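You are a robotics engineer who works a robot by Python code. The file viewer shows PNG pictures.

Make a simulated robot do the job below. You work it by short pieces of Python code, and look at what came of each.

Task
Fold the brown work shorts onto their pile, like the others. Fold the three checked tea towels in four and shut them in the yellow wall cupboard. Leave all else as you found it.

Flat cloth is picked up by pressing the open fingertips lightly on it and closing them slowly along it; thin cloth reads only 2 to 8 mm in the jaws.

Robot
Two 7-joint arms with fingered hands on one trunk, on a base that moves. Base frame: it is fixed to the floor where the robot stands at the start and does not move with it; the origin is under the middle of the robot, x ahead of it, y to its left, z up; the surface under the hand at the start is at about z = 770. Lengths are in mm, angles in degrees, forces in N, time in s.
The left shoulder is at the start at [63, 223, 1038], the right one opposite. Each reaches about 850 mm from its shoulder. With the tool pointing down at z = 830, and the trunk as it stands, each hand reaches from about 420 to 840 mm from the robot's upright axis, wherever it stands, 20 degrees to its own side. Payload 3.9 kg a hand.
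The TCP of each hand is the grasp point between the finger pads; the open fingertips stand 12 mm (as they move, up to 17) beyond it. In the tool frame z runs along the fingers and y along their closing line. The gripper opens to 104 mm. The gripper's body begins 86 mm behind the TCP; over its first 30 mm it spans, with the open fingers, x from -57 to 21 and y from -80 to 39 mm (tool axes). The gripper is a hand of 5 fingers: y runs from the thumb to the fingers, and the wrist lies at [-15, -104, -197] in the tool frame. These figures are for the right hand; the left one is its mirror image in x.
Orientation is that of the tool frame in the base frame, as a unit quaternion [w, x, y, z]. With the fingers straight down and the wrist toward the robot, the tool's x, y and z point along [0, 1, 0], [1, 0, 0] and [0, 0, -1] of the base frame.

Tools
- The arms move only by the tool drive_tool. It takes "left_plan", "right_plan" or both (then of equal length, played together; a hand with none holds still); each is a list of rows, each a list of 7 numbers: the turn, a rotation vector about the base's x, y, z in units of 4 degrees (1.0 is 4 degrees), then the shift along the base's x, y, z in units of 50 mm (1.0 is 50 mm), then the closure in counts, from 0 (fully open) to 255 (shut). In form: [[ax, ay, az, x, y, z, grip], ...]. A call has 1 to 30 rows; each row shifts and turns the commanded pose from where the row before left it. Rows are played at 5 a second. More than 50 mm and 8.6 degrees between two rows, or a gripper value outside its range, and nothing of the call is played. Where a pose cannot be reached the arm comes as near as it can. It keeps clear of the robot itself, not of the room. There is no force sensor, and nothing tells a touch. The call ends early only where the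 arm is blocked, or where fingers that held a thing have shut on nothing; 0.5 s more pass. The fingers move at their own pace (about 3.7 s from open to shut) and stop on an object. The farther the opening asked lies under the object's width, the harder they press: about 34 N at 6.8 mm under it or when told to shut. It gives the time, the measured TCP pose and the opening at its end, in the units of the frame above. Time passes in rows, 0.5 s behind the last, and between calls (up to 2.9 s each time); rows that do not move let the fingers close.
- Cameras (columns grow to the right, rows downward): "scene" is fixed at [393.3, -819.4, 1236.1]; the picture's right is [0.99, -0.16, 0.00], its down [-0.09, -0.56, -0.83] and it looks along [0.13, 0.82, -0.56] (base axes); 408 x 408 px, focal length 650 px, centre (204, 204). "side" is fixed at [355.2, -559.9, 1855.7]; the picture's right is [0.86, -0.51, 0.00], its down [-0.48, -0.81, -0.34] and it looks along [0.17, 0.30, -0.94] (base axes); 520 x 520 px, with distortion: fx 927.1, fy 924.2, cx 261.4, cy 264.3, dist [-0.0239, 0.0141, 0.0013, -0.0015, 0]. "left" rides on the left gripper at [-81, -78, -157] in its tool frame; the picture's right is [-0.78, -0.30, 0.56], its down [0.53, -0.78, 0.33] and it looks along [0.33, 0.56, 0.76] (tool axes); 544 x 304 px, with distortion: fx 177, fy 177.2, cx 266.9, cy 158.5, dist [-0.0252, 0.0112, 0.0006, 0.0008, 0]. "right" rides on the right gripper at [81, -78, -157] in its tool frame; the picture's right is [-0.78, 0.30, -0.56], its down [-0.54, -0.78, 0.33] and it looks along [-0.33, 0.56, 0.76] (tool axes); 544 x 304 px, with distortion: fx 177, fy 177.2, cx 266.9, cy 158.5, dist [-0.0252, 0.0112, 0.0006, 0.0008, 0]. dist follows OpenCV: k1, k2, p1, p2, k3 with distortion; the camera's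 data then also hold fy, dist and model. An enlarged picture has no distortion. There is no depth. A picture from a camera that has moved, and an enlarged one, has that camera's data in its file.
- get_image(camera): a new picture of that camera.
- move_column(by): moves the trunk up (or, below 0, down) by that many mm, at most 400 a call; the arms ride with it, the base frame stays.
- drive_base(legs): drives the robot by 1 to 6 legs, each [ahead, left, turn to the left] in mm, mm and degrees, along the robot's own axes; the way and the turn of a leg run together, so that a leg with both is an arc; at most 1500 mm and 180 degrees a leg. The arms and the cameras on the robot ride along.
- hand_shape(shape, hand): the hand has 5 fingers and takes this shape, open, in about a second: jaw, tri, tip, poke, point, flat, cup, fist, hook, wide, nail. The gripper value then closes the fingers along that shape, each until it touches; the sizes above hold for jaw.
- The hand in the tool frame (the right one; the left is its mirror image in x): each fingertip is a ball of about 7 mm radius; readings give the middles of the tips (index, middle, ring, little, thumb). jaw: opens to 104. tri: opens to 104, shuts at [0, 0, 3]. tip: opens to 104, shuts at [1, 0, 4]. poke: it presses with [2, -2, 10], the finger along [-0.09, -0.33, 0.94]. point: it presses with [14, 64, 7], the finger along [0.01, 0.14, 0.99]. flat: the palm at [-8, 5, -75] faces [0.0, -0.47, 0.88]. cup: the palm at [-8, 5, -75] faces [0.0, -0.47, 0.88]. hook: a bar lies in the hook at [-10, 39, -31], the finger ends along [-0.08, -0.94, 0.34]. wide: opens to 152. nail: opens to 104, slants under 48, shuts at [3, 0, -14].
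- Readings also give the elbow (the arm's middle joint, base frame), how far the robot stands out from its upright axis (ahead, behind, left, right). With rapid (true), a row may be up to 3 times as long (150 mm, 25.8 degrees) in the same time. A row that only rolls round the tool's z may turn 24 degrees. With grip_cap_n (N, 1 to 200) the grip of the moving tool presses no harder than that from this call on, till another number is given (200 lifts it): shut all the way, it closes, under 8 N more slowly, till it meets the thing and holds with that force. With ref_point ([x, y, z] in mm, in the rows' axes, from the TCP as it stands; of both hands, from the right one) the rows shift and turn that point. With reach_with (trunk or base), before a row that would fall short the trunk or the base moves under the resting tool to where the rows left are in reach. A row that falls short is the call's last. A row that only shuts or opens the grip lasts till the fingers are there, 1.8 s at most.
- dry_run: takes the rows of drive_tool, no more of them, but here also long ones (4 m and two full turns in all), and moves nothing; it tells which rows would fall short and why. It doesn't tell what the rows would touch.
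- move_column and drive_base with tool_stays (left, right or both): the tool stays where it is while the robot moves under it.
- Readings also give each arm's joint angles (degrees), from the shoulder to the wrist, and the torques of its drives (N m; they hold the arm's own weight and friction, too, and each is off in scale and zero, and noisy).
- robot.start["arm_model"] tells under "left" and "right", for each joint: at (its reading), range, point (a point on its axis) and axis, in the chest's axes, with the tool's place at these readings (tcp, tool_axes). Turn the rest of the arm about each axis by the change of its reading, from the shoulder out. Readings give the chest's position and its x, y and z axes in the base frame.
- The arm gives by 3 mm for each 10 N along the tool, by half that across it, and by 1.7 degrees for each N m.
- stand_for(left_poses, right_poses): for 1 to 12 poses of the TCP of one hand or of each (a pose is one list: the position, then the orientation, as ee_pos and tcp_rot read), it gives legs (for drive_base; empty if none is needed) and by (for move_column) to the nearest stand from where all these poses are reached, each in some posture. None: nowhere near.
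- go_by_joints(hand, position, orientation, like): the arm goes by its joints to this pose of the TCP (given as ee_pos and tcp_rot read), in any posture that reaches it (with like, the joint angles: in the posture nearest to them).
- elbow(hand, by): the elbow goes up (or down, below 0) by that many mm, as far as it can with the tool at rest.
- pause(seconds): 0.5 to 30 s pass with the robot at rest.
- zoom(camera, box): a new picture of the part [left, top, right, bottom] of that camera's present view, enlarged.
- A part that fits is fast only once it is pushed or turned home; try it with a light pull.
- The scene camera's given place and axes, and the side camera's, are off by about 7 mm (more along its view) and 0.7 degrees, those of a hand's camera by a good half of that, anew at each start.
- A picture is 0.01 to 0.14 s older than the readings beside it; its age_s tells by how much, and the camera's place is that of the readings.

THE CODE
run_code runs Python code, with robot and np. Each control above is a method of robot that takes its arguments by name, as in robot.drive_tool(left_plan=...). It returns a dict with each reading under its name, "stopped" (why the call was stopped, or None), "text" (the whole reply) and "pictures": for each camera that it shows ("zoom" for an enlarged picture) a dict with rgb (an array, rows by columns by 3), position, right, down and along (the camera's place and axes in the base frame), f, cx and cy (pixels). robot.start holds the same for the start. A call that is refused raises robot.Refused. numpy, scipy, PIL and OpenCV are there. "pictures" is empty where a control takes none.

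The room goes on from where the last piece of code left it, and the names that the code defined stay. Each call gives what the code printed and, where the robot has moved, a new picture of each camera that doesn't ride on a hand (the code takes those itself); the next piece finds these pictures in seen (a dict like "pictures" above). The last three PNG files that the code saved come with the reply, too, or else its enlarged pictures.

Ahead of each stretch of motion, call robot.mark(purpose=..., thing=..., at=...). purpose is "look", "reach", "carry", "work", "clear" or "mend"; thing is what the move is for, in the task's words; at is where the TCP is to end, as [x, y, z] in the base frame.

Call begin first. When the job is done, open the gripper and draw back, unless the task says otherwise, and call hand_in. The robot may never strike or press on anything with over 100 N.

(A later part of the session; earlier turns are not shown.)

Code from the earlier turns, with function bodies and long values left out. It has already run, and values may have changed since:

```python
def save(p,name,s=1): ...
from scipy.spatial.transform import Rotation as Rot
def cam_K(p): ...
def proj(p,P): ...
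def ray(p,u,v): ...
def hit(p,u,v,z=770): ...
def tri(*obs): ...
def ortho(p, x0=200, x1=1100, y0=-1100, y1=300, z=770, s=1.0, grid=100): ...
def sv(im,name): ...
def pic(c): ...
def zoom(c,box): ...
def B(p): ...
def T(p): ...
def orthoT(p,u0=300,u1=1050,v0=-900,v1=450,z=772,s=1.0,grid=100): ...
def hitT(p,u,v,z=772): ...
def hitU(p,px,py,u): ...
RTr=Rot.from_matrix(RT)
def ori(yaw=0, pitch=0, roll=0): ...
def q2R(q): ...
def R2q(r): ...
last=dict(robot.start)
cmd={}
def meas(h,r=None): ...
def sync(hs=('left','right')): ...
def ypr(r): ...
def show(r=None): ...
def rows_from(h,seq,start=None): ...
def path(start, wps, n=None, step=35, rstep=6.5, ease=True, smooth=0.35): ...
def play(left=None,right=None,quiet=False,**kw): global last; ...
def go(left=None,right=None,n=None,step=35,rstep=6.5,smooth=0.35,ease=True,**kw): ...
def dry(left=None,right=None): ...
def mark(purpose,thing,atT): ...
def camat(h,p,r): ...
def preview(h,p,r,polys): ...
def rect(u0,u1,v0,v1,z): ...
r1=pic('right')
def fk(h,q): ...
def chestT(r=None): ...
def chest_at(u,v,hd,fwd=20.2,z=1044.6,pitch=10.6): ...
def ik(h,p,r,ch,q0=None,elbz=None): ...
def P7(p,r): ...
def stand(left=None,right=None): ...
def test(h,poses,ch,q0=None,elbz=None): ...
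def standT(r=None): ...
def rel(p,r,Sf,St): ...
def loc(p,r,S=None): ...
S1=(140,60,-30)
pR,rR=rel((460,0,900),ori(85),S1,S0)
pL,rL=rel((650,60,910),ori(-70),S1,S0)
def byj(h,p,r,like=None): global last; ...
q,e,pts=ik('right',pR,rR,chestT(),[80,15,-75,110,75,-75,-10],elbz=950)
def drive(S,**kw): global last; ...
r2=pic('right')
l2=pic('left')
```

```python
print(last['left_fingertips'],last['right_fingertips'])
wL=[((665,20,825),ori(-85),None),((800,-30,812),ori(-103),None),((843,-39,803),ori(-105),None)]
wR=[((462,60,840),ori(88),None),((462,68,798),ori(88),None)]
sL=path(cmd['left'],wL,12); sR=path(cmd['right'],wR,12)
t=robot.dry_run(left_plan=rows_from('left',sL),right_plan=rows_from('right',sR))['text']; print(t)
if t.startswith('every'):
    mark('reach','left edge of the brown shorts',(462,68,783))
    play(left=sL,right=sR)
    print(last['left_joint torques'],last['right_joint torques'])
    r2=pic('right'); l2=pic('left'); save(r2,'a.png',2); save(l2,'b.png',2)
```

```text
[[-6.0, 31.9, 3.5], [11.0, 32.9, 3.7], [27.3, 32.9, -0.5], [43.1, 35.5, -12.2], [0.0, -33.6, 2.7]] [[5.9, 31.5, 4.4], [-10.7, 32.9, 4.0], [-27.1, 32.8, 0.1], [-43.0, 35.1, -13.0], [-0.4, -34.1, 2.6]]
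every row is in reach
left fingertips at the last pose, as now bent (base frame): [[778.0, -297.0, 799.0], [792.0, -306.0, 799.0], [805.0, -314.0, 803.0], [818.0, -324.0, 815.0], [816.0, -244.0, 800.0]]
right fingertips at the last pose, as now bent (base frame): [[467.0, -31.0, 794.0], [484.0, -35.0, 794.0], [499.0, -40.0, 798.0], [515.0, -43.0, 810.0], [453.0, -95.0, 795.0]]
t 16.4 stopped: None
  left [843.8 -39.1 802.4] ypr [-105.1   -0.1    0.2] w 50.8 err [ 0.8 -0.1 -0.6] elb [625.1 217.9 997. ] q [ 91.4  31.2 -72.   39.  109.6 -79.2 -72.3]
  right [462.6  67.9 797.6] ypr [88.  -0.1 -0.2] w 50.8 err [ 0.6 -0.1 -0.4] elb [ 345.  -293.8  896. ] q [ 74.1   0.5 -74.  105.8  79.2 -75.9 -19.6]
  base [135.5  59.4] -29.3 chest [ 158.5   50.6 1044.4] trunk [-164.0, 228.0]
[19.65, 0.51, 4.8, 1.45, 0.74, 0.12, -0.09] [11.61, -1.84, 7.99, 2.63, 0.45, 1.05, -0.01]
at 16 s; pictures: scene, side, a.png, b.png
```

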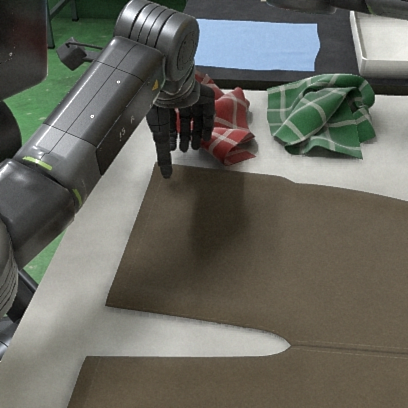

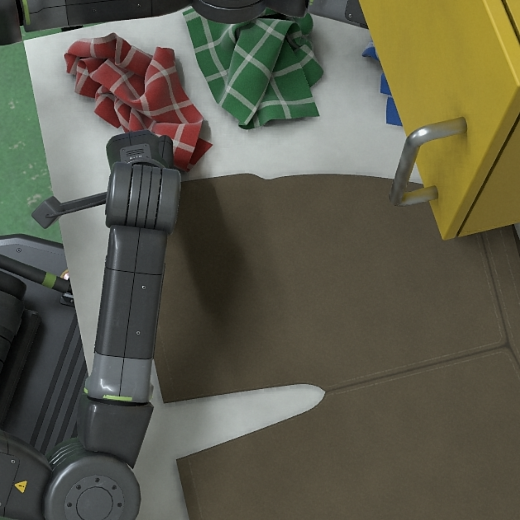

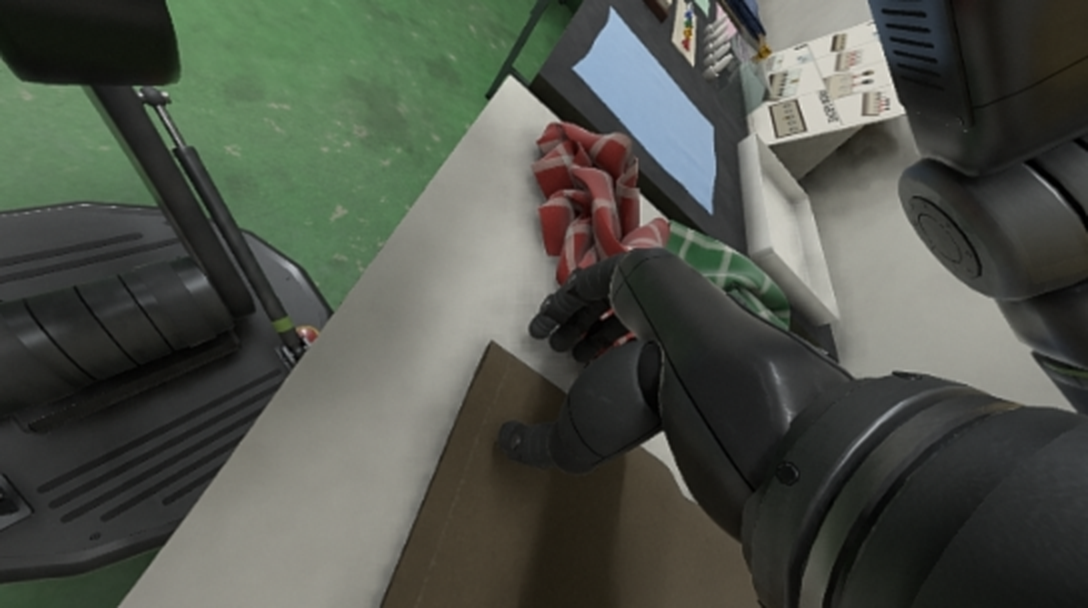

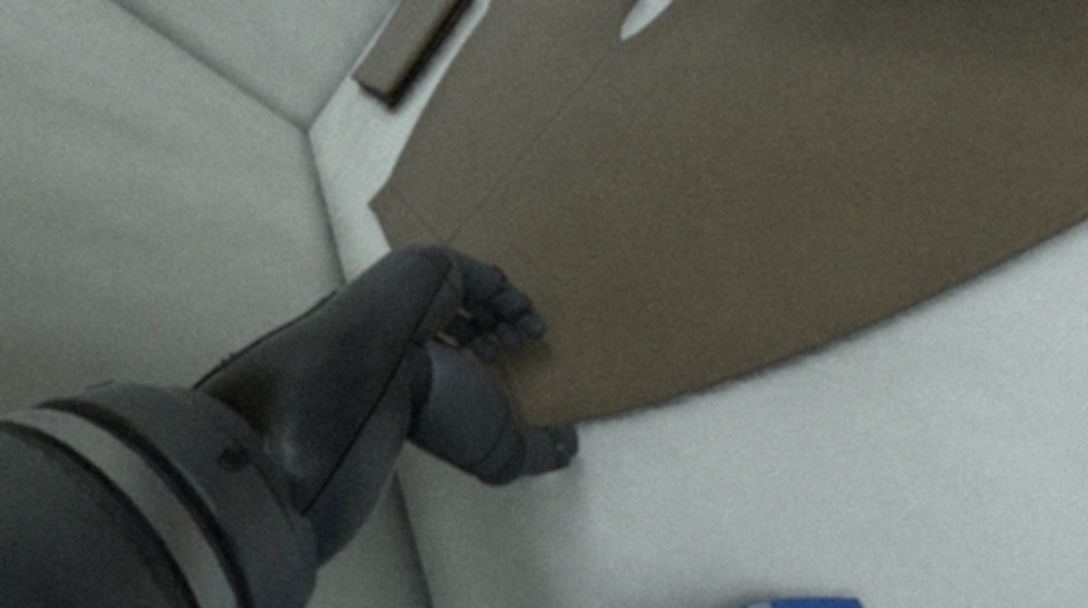

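```python
def jac(h,r=None):
    r=r or last; q=np.array(r[h+'_joint angles'],float); c,Rc=chestT(r); t0=fk(h,q)[0]; J=[]
    for i in range(7):
        d=q.copy(); d[i]+=0.01; J.append(Rc@(fk(h,d)[0]-t0)/np.radians(0.01)/1000)
    return np.array(J)
def force(h,ref):
    dt=np.array(last[h+'_joint torques'])-np.array(ref[h+'_joint torques'])
    return -np.linalg.lstsq(jac(h),dt,rcond=None)[0]
ref=last
def setz(z,hs=('left','right'),n=2,**kw):
    return go(**{h:[((cmd[h][0][0],cmd[h][0][1],z),None,None)] for h in hs},n=n,**kw)
for z in (785,781):
    setz(z,n=3 if z==785 else 1); print(force('left',ref),force('right',ref),last['left_fingertips'],last['right_fingertips'])
```

```text
t 17.6 stopped: None
  left [843.9 -39.6 784.6] ypr [-105.1   -0.     0.1] w 50.8 err [ 0.9 -0.6 -0.4] elb [622.8 215.1 989. ] q [ 89.7  30.5 -71.5  37.6 109.3 -78.3 -73.8]
  right [462.8  67.4 784.6] ypr [88.  -0.1 -0.2] w 50.8 err [ 0.8 -0.6 -0.4] elb [ 341.2 -295.   890. ] q [ 72.8   0.9 -75.  105.4  78.2 -74.9 -20.6]
  base [135.5  59.4] -29.3 chest [ 158.4   50.4 1044.4] trunk [-164.0, 228.0]
[ 0.3 -1.1  1.2] [ 0.  -0.  -0.3] [[-6.0, 31.9, 3.5], [11.0, 32.9, 3.7], [27.3, 32.9, -0.5], [43.1, 35.5, -12.2], [0.0, -33.6, 2.7]] [[5.9, 31.5, 4.4], [-10.7, 32.9, 4.0], [-27.1, 32.8, 0.1], [-43.0, 35.1, -13.0], [-0.4, -34.1, 2.6]]
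t 18.4 stopped: None
  left [843.6 -40.  783.4] ypr [-105.     0.3    0.2] w 50.5 err [ 0.6 -1.   2.4] elb [623.  214.2 987. ] q [ 89.4  30.5 -71.3  37.4 109.3 -78.  -74.2]
  right [462.5  68.3 782.9] ypr [88.  -0.2 -0.3] w 51.2 err [0.5 0.3 1.9] elb [ 341.9 -293.7  889. ] q [ 72.7   0.8 -75.3 105.2  77.9 -74.8 -20.7]
  base [135.5  59.4] -29.3 chest [ 157.4   50.7 1044.6] trunk [-164.0, 228.0]
[ 0.9 -0.2  6.2] [-0.5 -1.7  6.8] [[-6.0, 31.9, 3.5], [11.3, 32.1, 3.7], [27.3, 32.9, -0.5], [43.1, 35.5, -12.2], [0.0, -33.6, 2.7]] [[5.9, 31.5, 4.4], [-10.7, 32.9, 4.0], [-27.1, 32.8, 0.1], [-43.0, 35.1, -13.0], [-0.4, -34.1, 2.6]]
at 18 s; pictures: scene, side
```

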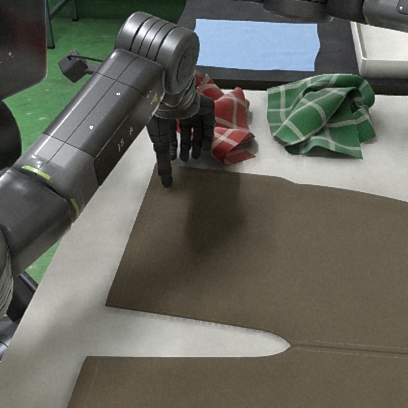

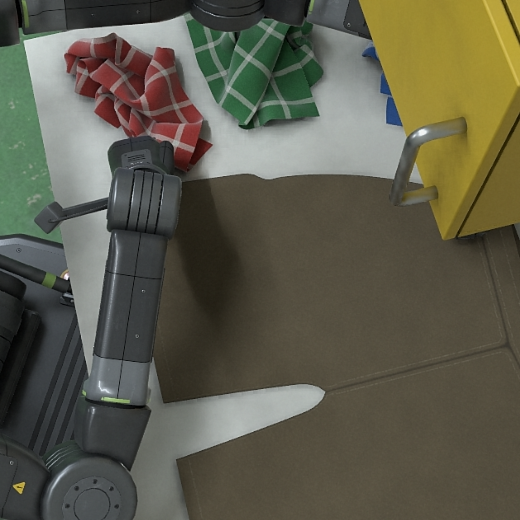

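```python
def grip(gl=None,gr=None,n=8,hold=1,**kw):
    a={}
    for h,g in (('left',gl),('right',gr)):
        if g is None: continue
        p,r,g0=cmd[h]; a[h]=[(p,r,g0+(g-g0)*min(1,(i+1)/n)) for i in range(n+hold)]
    return play(**a,**kw)
grip(255,255,n=9,hold=1)
print(force('left',ref),force('right',ref),last['left_fingertips'],last['right_fingertips'])
def hands(box=(200,110,360,270)):
    a=zoom('left',[544-box[2],box[1],544-box[0],box[3]]); b=zoom('right',list(box))
    sv(np.hstack([a['rgb'],b['rgb']]),'h.png'); return a,b
hands()
zz=zoom('scene',[120,110,240,230]); save(zz,'a.png',2)
```

```text
t 22.8 stopped: None
  left [843.4 -40.4 783.6] ypr [-105.1    0.2    0.2] w 6.2 err [ 0.4 -1.4  2.6] elb [623.  214.2 988. ] q [ 89.4  30.3 -71.3  37.2 109.3 -78.1 -74.2]
  right [461.8  68.9 783.9] ypr [88.2  0.1 -0.3] w 0.0 err [-0.2  0.9  2.9] elb [ 340.9 -294.   888. ] q [ 72.6   0.9 -75.1 105.4  78.  -74.7 -20.8]
  base [135.5  59.4] -29.3 chest [ 157.3   50.8 1044.5] trunk [-164.0, 228.0]
[ 0.8 -1.3  6. ] [0.3 0.9 7.2] [[-6.0, 12.9, 3.6], [10.8, 11.2, 3.8], [27.2, 6.7, 0.5], [42.7, 8.0, -11.8], [-0.8, -1.0, -1.0]] [[7.6, 4.1, 5.5], [-12.5, 1.9, 4.8], [-25.7, -0.3, 1.2], [-42.1, 2.0, -12.0], [-1.3, -3.5, 4.6]]
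at 23 s; pictures: scene, side, h.png, a.png
```

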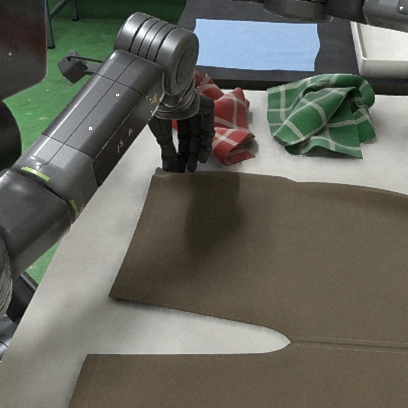

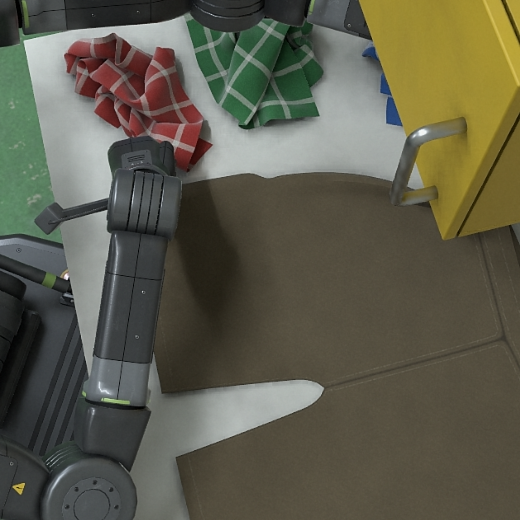

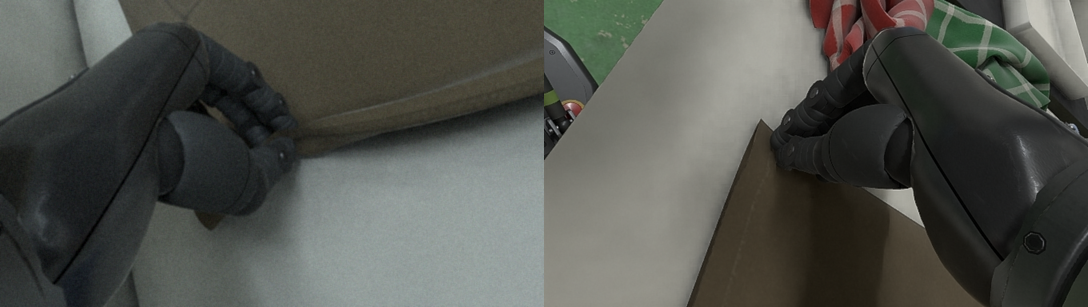

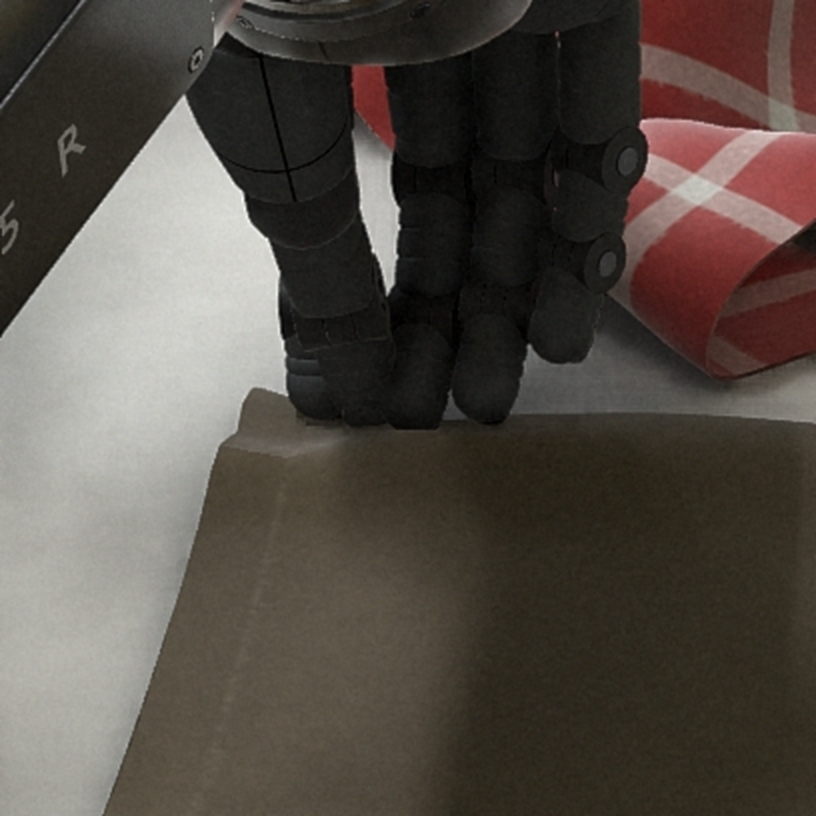

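```python
mark('work','brown shorts: fold left half over right',(462,-530,795))
go(left=[((843,-44,800),None,None)],right=[((462,62,808),None,None)],n=4)
print(last['left_fingertips'],last['right_fingertips'])
hands()
zz=zoom('scene',[110,90,250,230]); save(zz,'a.png',2)
```

```text
STOPPED time: 24.4
left_ee_pos: [799.3, -272.8, 785.0]
left_tcp_rot: [0.0, 0.963, -0.269, 0.0]
left_grip_width: 3.0
left_shape: jaw
left_fingertips: [[-5.5, 12.6, 4.9], [12.6, 9.6, 4.1], [28.1, 5.4, -0.4], [42.7, 6.4, -11.8], [0.1, 1.9, -0.3]]
left_joint angles: [89.7, 30.5, -71.3, 37.6, 109.1, -78.4, -73.7]
left_joint torques: [19.48, 0.9, 4.39, 0.75, 0.52, 0.19, -0.13]
left_elbow: [658.0, 33.0, 989.0]
right_ee_pos: [463.2, -64.2, 785.1]
right_tcp_rot: [0.002, 0.157, 0.988, -0.001]
right_grip_width: 0.0
right_shape: jaw
right_fingertips: [[7.4, 2.0, 3.4], [-12.1, 0.5, 4.1], [-25.7, -0.3, 1.2], [-42.1, 2.0, -12.0], [-0.9, 3.9, 2.1]]
right_joint angles: [72.9, 1.0, -74.9, 105.4, 78.2, -75.0, -20.6]
right_joint torques: [12.2, -2.62, 7.81, 2.91, 0.32, 0.98, 0.05]
right_elbow: [246.0, -378.0, 890.0]
left joints allow a turn about the tool's z of: [10.0, -180.0]
right joints allow a turn about the tool's z of: [130.0, -90.0]
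trunk travel left (down, up): [-163.0, 228.0]
robot x, y, heading: [146.7, 19.4, -45.4]
stands out: [730.0, 430.0, 440.0, 280.0]
chest position: [166.1, 4.5, 1044.4]
chest axes: [[0.688, -0.7013, -0.1867], [0.7136, 0.7005, -0.0015], [0.1318, -0.1322, 0.9824]]
stopped in row 1 (right hand): the held thing left the tool; the commanded pose is now the measured one
t 24.4 stopped: stopped in row 1 (right hand): the held thing left the tool; the commanded pose is now the measured one
  left [843.6 -40.4 785. ] ypr [-105.1   -0.     0. ] w 3.0 err [  0.6   3.6 -15. ] elb [623.  214.2 989. ] q [ 89.7  30.5 -71.3  37.6 109.1 -78.4 -73.7]
  right [462.8  66.8 785.1] ypr [88.  -0.1 -0.2] w 0.0 err [  0.8   4.8 -22.9] elb [ 341.2 -295.   890. ] q [ 72.9   1.  -74.9 105.4  78.2 -75.  -20.6]
  base [135.6  59.3] -29.3 chest [ 158.3   50.4 1044.4] trunk [-163.0, 228.0]
[[-5.5, 12.6, 4.9], [12.6, 9.6, 4.1], [28.1, 5.4, -0.4], [42.7, 6.4, -11.8], [0.1, 1.9, -0.3]] [[7.4, 2.0, 3.4], [-12.1, 0.5, 4.1], [-25.7, -0.3, 1.2], [-42.1, 2.0, -12.0], [-0.9, 3.9, 2.1]]
at 25 s; pictures: scene, side, h.png, a.png
```

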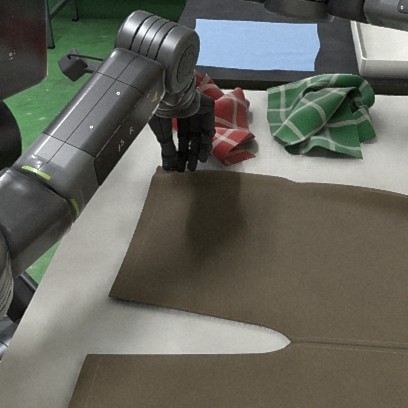

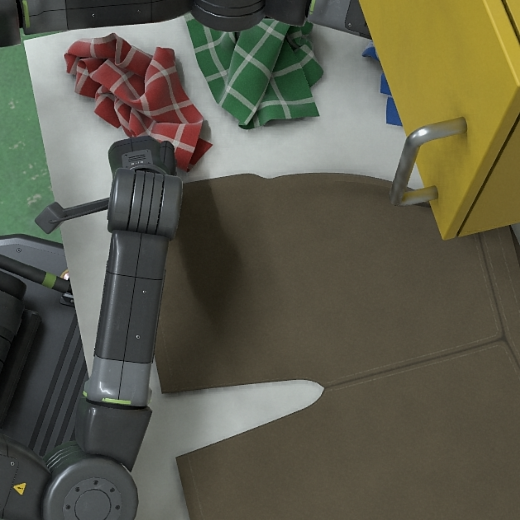

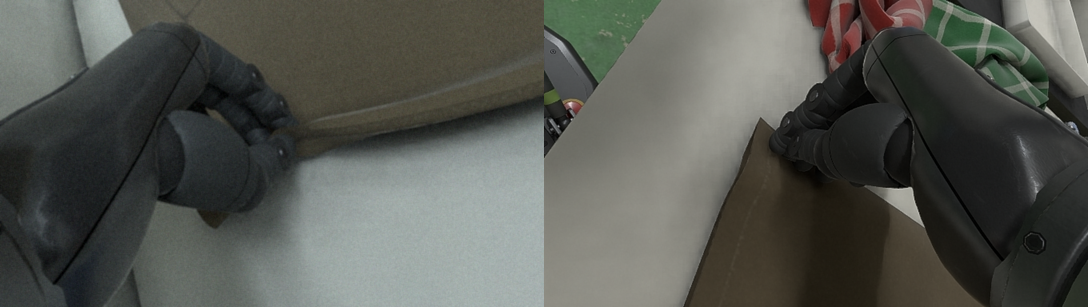

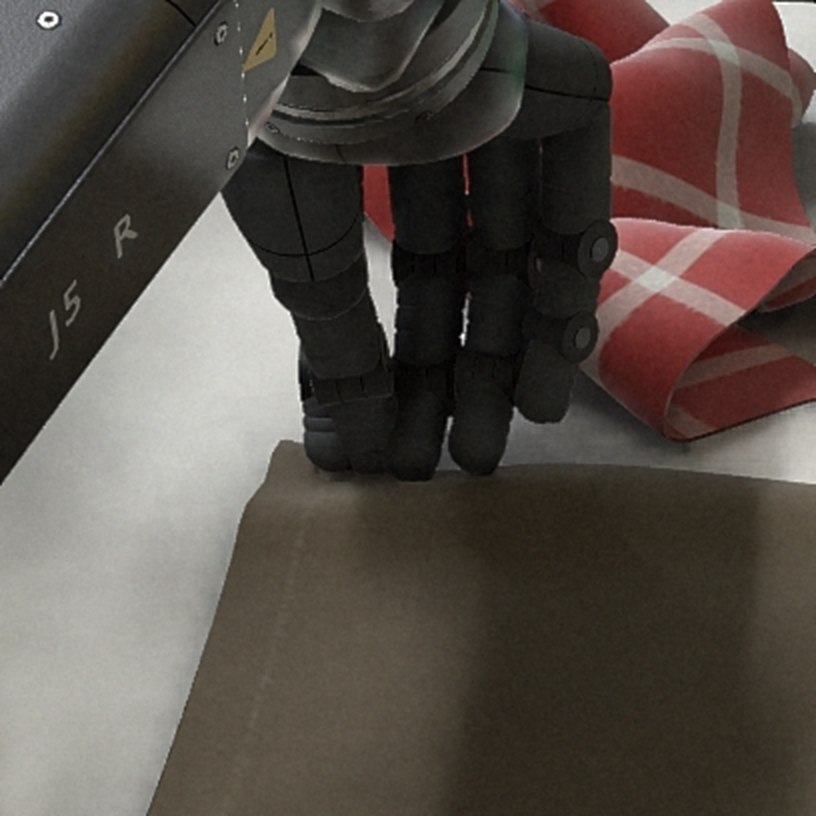

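```python
a,b=hands()
print(hitT(b,218,118,776),hitT(b,377,222,775))
mark('mend','hem of the brown shorts',(464,40,781))
cmd['right']=(cmd['right'][0],ori(88),255)
go(right=[((463,62,795),None,200),((464,42,795),None,85)],n=6)
grip(None,85,n=1,hold=0,quiet=True)
setz(781,('right',),n=2,quiet=True)
print(force('right',ref),last['right_grip_width'])
grip(None,255,n=11,hold=1,grip_cap_n=15)
print(force('right',ref),last['right_fingertips'])
hands()
zz=zoom('scene',[110,90,250,230]); save(zz,'a.png',2)
```

```text
[443.5  83.6 776. ] [590.3  77.2 775. ]
t 28.7 stopped: None
  left [843.8 -40.5 784.9] ypr [-105.1   -0.     0. ] w 2.2 err [ 0.2 -0.  -0.1] elb [623.  214.2 989. ] q [ 89.7  30.4 -71.3  37.4 109.1 -78.4 -73.8]
  right [463.8  41.8 794.9] ypr [88.2  0.  -0.2] w 43.0 err [-0.2 -0.2 -0.1] elb [ 334.1 -313.7  894. ] q [ 73.6   4.4 -72.7 107.1  80.9 -76.4 -22.4]
  base [135.6  59.3] -29.3 chest [ 158.3   50.3 1044.4] trunk [-163.0, 228.0]
[-0.7 -1.2  5.8] 68.2
t 33.9 stopped: None
  left [843.8 -40.4 784.9] ypr [-105.   -0.    0.] w 2.2 err [ 0.2  0.1 -0.1] elb [623.3 213.2 989. ] q [ 89.7  30.4 -71.3  37.4 109.1 -78.4 -73.8]
  right [465.   42.3 782.5] ypr [88.   0.1 -0.3] w 11.8 err [1.  0.3 1.5] elb [ 330.  -313.8  888. ] q [ 72.4   4.7 -73.7 106.6  79.7 -75.3 -23.4]
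  base [135.5  59.4] -29.3 chest [ 158.1   50.3 1044.5] trunk [-163.0, 228.0]
[ 2.1 -0.1  4.5] [[6.1, 11.2, 3.2], [-11.3, 12.2, 2.2], [-27.2, 10.1, 0.1], [-43.4, 12.1, -11.4], [0.1, -4.3, -0.8]]
at 34 s; pictures: scene, side, h.png, a.png
```

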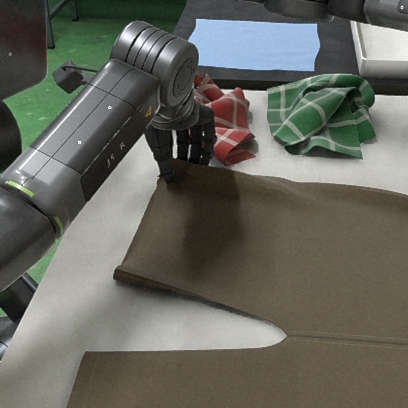

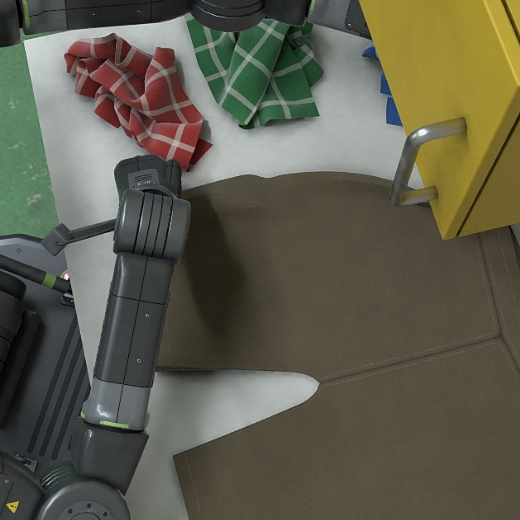

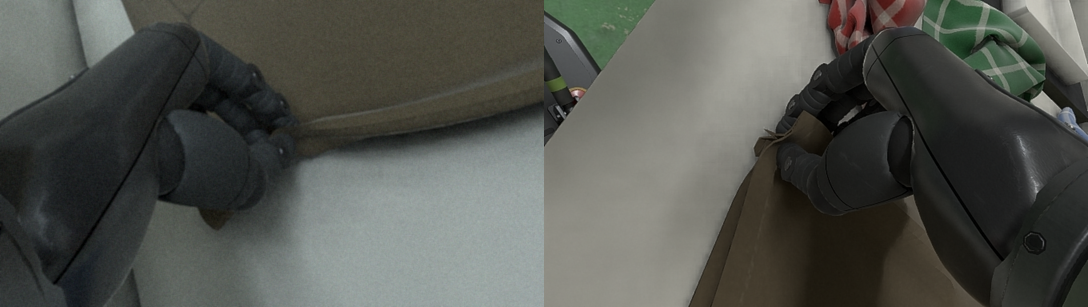

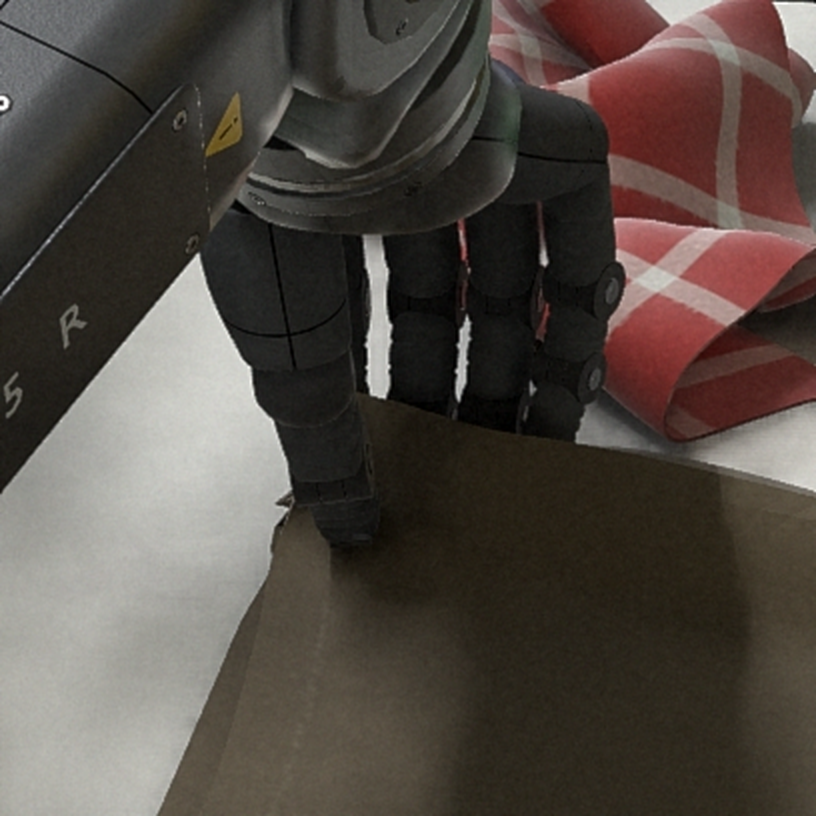

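```python
mark('work','brown shorts: fold left half over right',(462,-510,795))
go(left=[((843,-46,808),None,None),((843,-70,826),ori(-100,4),None)],right=[((464,30,825),None,None),((464,-30,880),None,None)],n=7,grip_cap_n=15)
print(last['left_fingertips'],last['right_fingertips'])
hands()
l2=pic('left'); save(l2,'a.png',2)
```

```text
t 36.5 stopped: None
  left [842.9 -70.1 825.8] ypr [-99.9   4.2   0. ] w 0.5 err [-0.1 -0.1 -0.2] elb [625.  214.7 999. ] q [ 91.5  30.6 -68.7  41.2 109.1 -75.7 -65.3]
  right [464.1 -29.9 879.7] ypr [88.  -0.1 -0.2] w 6.5 err [ 0.1  0.1 -0.3] elb [ 324.  -358.2  938. ] q [ 81.   11.8 -61.5 109.9  94.1 -85.  -23.9]
  base [135.6  59.3] -29.3 chest [ 158.6   49.9 1044.4] trunk [-163.0, 228.0]
[[-5.5, 13.4, 5.4], [12.1, 8.9, 4.0], [27.4, 3.0, -0.1], [43.0, 4.9, -12.0], [-0.8, 0.5, 0.6]] [[5.9, 11.5, 3.7], [-11.2, 10.8, 3.1], [-27.2, 5.8, -0.4], [-43.3, 7.9, -12.6], [0.1, -3.3, 1.4]]
at 37 s; pictures: scene, side, h.png, a.png
```

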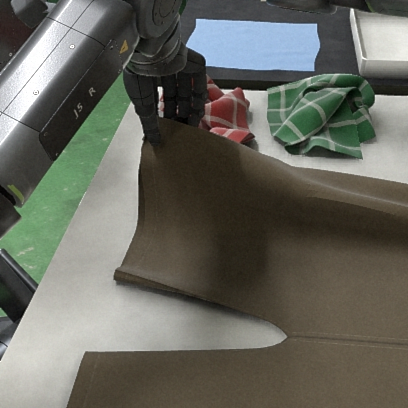

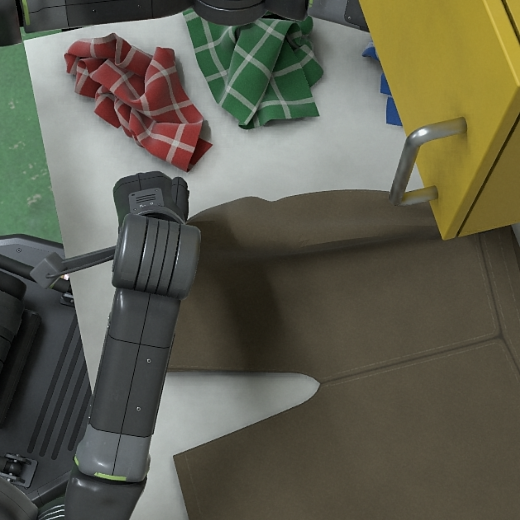

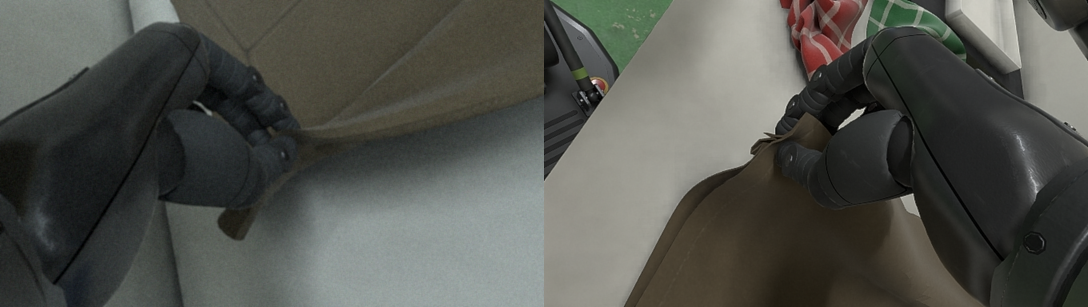

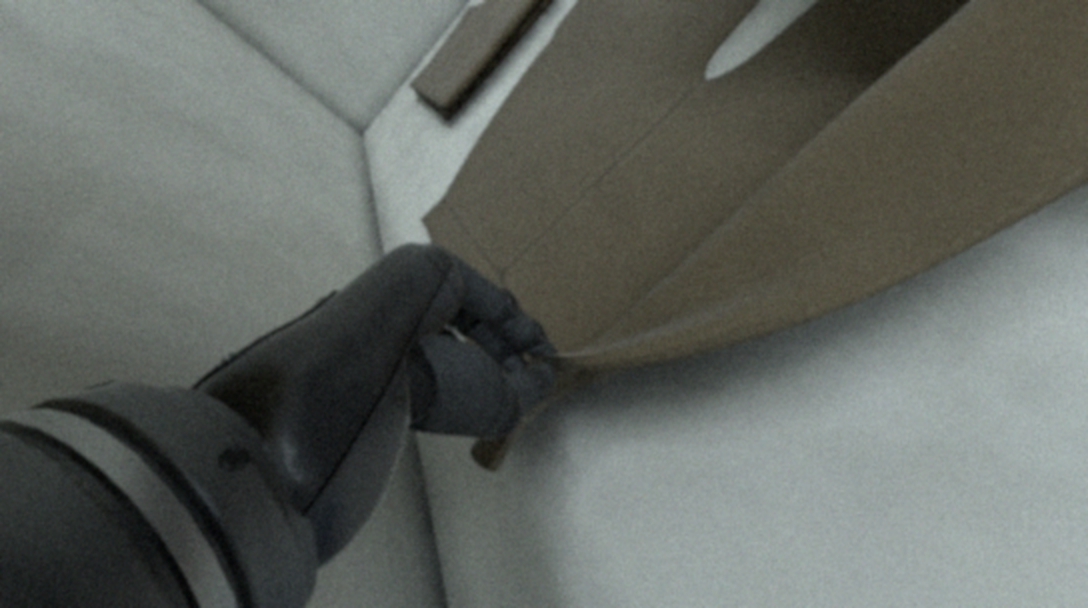

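```python
go(left=[((843,-125,852),ori(-92,15),None)],right=[((464,-110,965),None,None)],n=6)
if not last['stopped']:
    S=standT(); drive((S[0]+5,S[1]-190,S[2]))
    l2=pic('left'); r2=pic('right'); save(l2,'a.png',2); save(r2,'b.png',2)
```

```text
t 38.4 stopped: None
  left [ 842.8 -125.2  852.4] ypr [-91.9  15.1   0.1] w 0.5 err [-0.2 -0.2  0.4] elb [622.8 215.1 987. ] q [ 88.9  30.4 -63.8  46.7 110.4 -64.6 -57.1]
  right [ 464.9 -110.1  964.8] ypr [88.  -0.1 -0.1] w 6.2 err [ 0.9 -0.1 -0.2] elb [ 307.4 -394.2  984. ] q [ 88.6  18.5 -50.9 105.1 107.4 -94.9 -28.3]
  base [135.5  59.4] -29.3 chest [ 158.6   49.6 1044.4] trunk [-163.0, 228.0]
t 40.5 stopped: None
  left [ 847.1 -315.7  851.7] ypr [-92.   15.    0.1] w 0.5 err [0. 0. 0.] elb [627.7  25.  987. ] q [ 88.9  30.2 -63.8  46.5 110.4 -64.6 -57.2]
  right [ 469.6 -299.8  964.3] ypr [88.   0.  -0.1] w 6.2 err [0. 0. 0.] elb [ 311.7 -582.4  984. ] q [ 88.6  18.5 -50.9 105.1 107.3 -94.9 -28.3]
  base [ 141.1 -127.9] -29.4 chest [ 163.2 -140.  1044.3] trunk [-164.0, 228.0]
at 41 s; pictures: scene, side, a.png, b.png
```

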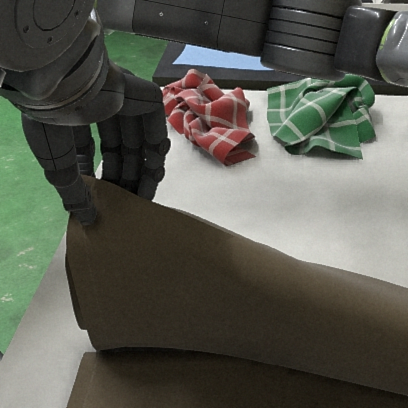

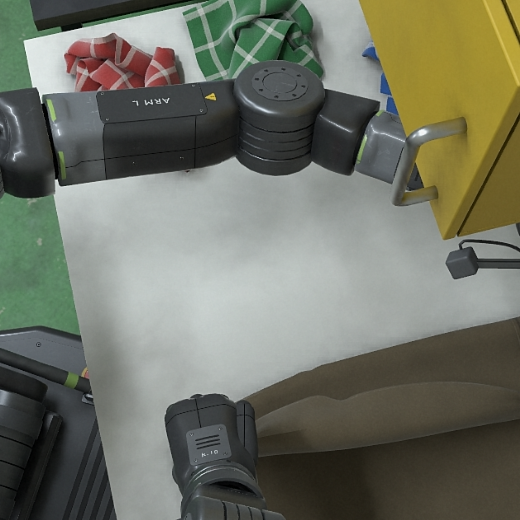

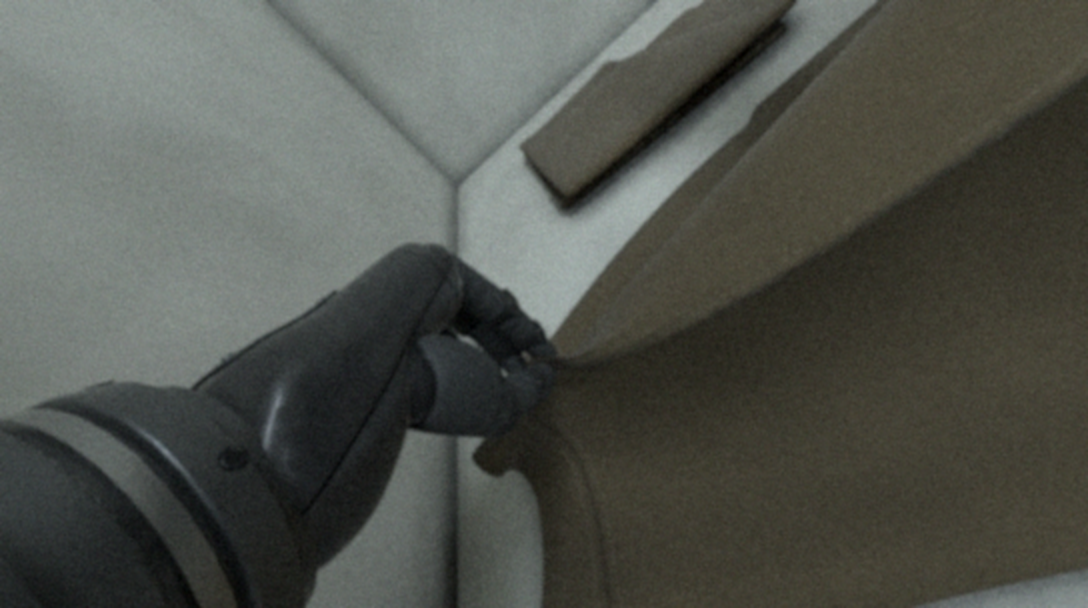

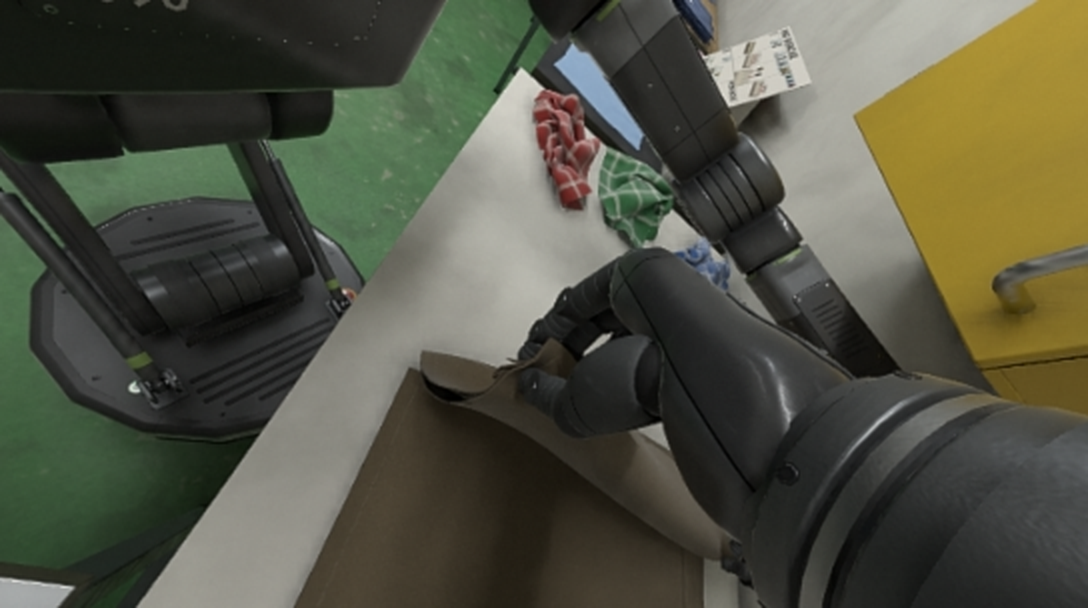

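```python
r_cup=r2
X,e=tri((r1,321/2,554/2),(r2,75/2,588/2)); print('steel',T(X),e)
print('cup left',hitU(r2,855/2,116/2,729),hitU(r2,978/2,367/2,729))
sv(np.hstack([orthoT(seen['side'],v0=-700,v1=0),orthoT(l2,v0=-700,v1=0)]),'a.png'); sv(orthoT(r2,v0=-700,v1=0),'b.png')
ch=chest_at(165,-150,-34.5)
test('right',[((468,-420,880),ori(88,10)),((468,-520,800),ori(88,25))],ch,last['right_joint angles'])
test('left',[((845,-435,797),ori(-78,0)),((845,-435,797),ori(-78,-10))],ch,last['left_joint angles'])
```

```text
steel [ 324.4 -460.3  764.8] [4.0, 4.0]
cup left [ 729.   175.9 1095.6] [ 729.  -186.3 1096.7]
   right [ 468 -420  880] e 0.0 q [ 72.4  29.1 -47.1 100.2 110.2 -95.1 -53.2] elb [ 223.4 -636.5  912.2] wr [ 478.2 -557.5 1056.1]
   right [ 468 -520  800] e 0.0 q [  62.8   32.6  -41.9   75.7  116.6 -102.6  -81.6] elb [ 186.3 -633.8  877.1] wr [ 476.8 -698.4  934.6]
   left [ 845 -435  797] e 0.0 q [ 91.7  21.3 -76.8  43.9  92.6 -57.  -26.5] elb [652.8 -89.9 993.8] wr [ 838.  -329.8  994.2]
   left [ 845 -435  797] e 0.0 q [ 95.7   9.7 -78.6  23.9  92.5 -66.7 -32.7] elb [ 629.3 -152.4 1013.8] wr [ 845.5 -364.8 1009.4]
at 41 s; pictures: a.png, b.png
```

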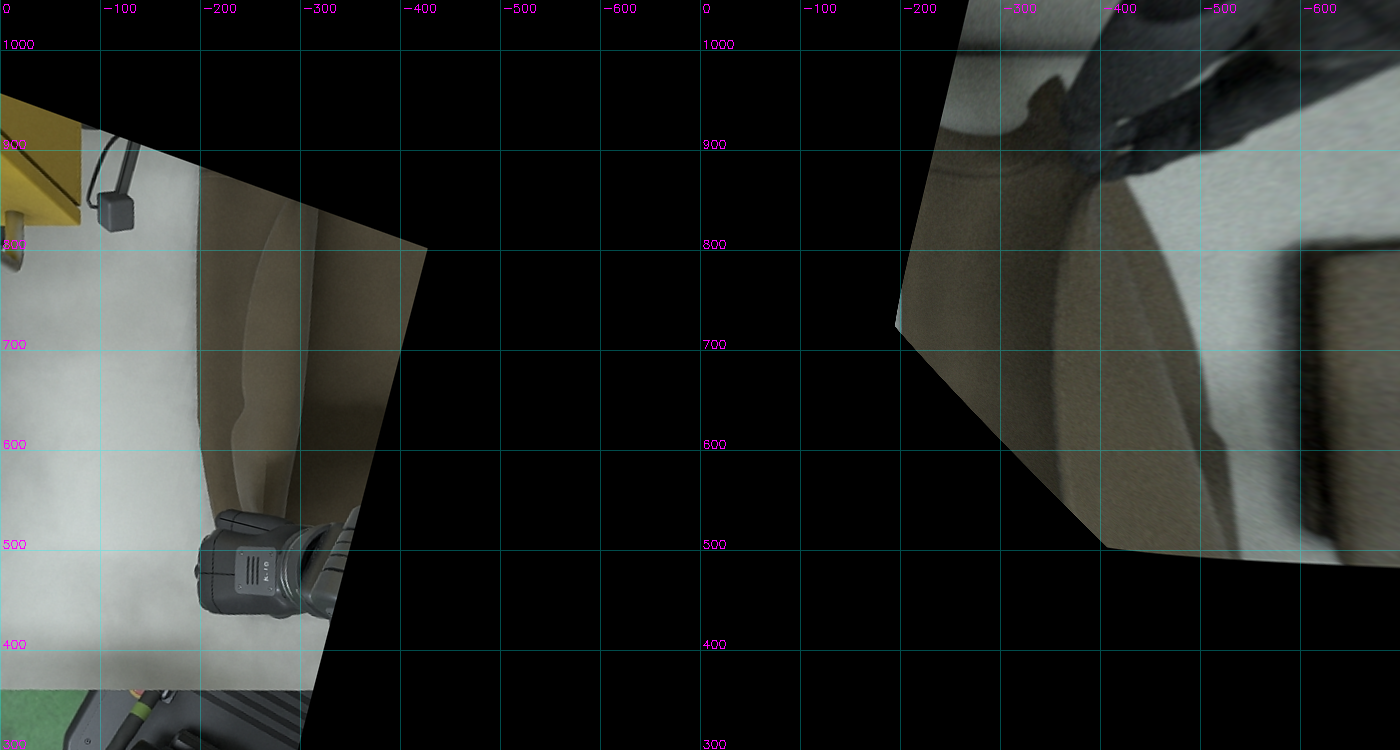

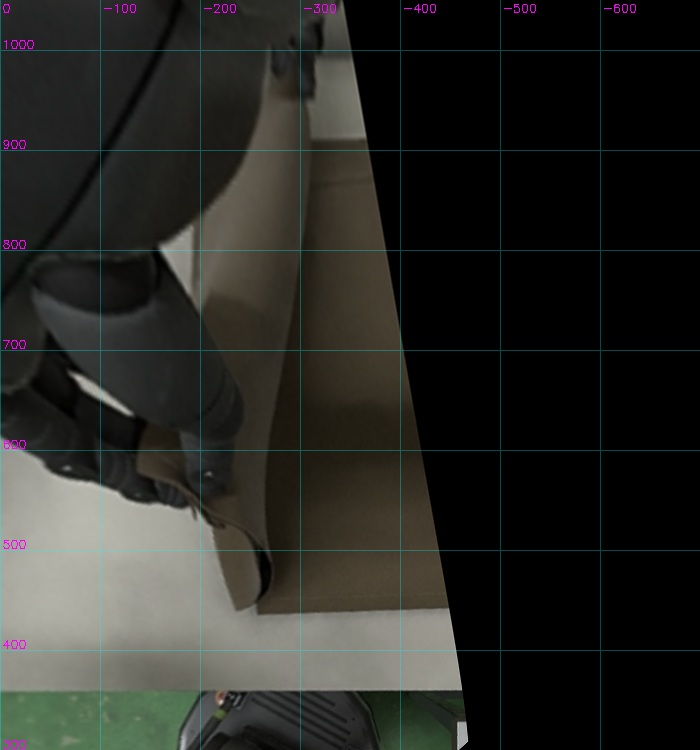

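```python
drive((165,-148,-34))
pl=cmd['left'][0]; pr=cmd['right'][0]
go(left=[((848,-408,830),ori(-86,5),None),((846,-422,802),ori(-80,-4),None)],right=[((470,-440,890),ori(88,12),None),((468,-492,812),ori(88,25),None)],n=9)
print(last['left_fingertips'],last['right_fingertips'])
l2=pic('left'); r2=pic('right'); save(l2,'a.png',2); save(r2,'b.png',2)
sv(np.hstack([orthoT(seen['side'],v0=-650,v1=-150,z=780),orthoT(l2,v0=-650,v1=-150,z=780),orthoT(r2,v0=-650,v1=-150,z=780)]),'c.png')
```

```text
t 42.8 stopped: None
  left [ 852.7 -391.2  852.3] ypr [-96.6  15.1   0.2] w 0.5 err [0. 0. 0.] elb [662.3 -33.6 987. ] q [ 88.8  30.4 -63.8  47.  110.3 -64.4 -56.9]
  right [ 478.1 -344.6  964.7] ypr [83.4 -0.1 -0.2] w 6.2 err [0. 0. 0.] elb [ 298.1 -614.4  984. ] q [ 88.6  18.4 -51.  105.1 107.3 -94.9 -28.3]
  base [ 166.7 -145.6] -34.3 chest [ 185.7 -160.7 1044.4] trunk [-164.0, 228.0]
STOPPED time: 46.3
left_ee_pos: [694.8, -641.1, 803.0]
left_tcp_rot: [-0.034, 0.998, -0.053, 0.001]
left_grip_width: 0.2
left_shape: jaw
left_fingertips: [[-5.5, 13.4, 5.4], [12.1, 8.9, 4.0], [27.4, 3.0, -0.1], [43.0, 4.9, -12.0], [-0.8, 0.5, 0.6]]
left_joint angles: [93.6, 20.4, -77.2, 42.3, 93.1, -62.1, -28.5]
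left_joint torques: [20.52, 0.05, 5.22, 0.87, 0.41, 0.57, -0.12]
left_elbow: [601.0, -270.0, 1003.0]
right_ee_pos: [313.3, -607.4, 816.5]
right_tcp_rot: [0.038, 0.154, 0.966, 0.205]
right_grip_width: 6.2
right_shape: jaw
right_fingertips: [[5.9, 11.5, 3.7], [-11.2, 10.8, 3.1], [-27.2, 5.8, -0.4], [-41.6, 7.9, -11.8], [0.7, -2.4, 0.8]]
right_joint angles: [63.9, 35.0, -44.2, 83.7, 118.7, -97.7, -76.6]
right_joint torques: [13.84, 1.8, 7.26, 2.79, 1.47, 0.36, -0.02]
right_elbow: [-3.0, -667.0, 883.0]
left joints allow a turn about the tool's z of: [10.0, -110.0]
right joints allow a turn about the tool's z of: [270.0, -100.0]
trunk travel left (down, up): [-163.0, 228.0]
robot x, y, heading: [119.7, -186.0, -50.4]
stands out: [780.0, 430.0, 390.0, 480.0]
chest position: [133.3, -206.9, 1043.9]
chest axes: [[0.6286, -0.7547, -0.1878], [0.7684, 0.64, 0.0], [0.1202, -0.1443, 0.9822]]
stopped in row 9 (right hand): the arm was blocked; the commanded pose is now the measured one
t 46.3 stopped: stopped in row 9 (right hand): the arm was blocked; the commanded pose is now the measured one
  left [ 845.3 -423.3  803. ] ypr [-80.   -3.9  -0.1] w 0.2 err [-0.7 -1.3  1. ] elb [ 652.3  -92.7 1003. ] q [ 93.6  20.4 -77.2  42.3  93.1 -62.1 -28.5]
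  right [ 469.5 -496.7  816.5] ypr [87.9 24.1 -0.6] w 6.2 err [ 1.5 -4.7  4.5] elb [ 182.1 -641.7  883. ] q [ 63.9  35.  -44.2  83.7 118.7 -97.7 -76.6]
  base [ 166.6 -145.5] -34.3 chest [ 185.4 -161.8 1043.9] trunk [-163.0, 228.0]
[[-5.5, 13.4, 5.4], [12.1, 8.9, 4.0], [27.4, 3.0, -0.1], [43.0, 4.9, -12.0], [-0.8, 0.5, 0.6]] [[5.9, 11.5, 3.7], [-11.2, 10.8, 3.1], [-27.2, 5.8, -0.4], [-41.6, 7.9, -11.8], [0.7, -2.4, 0.8]]
at 46 s; pictures: scene, side, a.png, b.png, c.png
```

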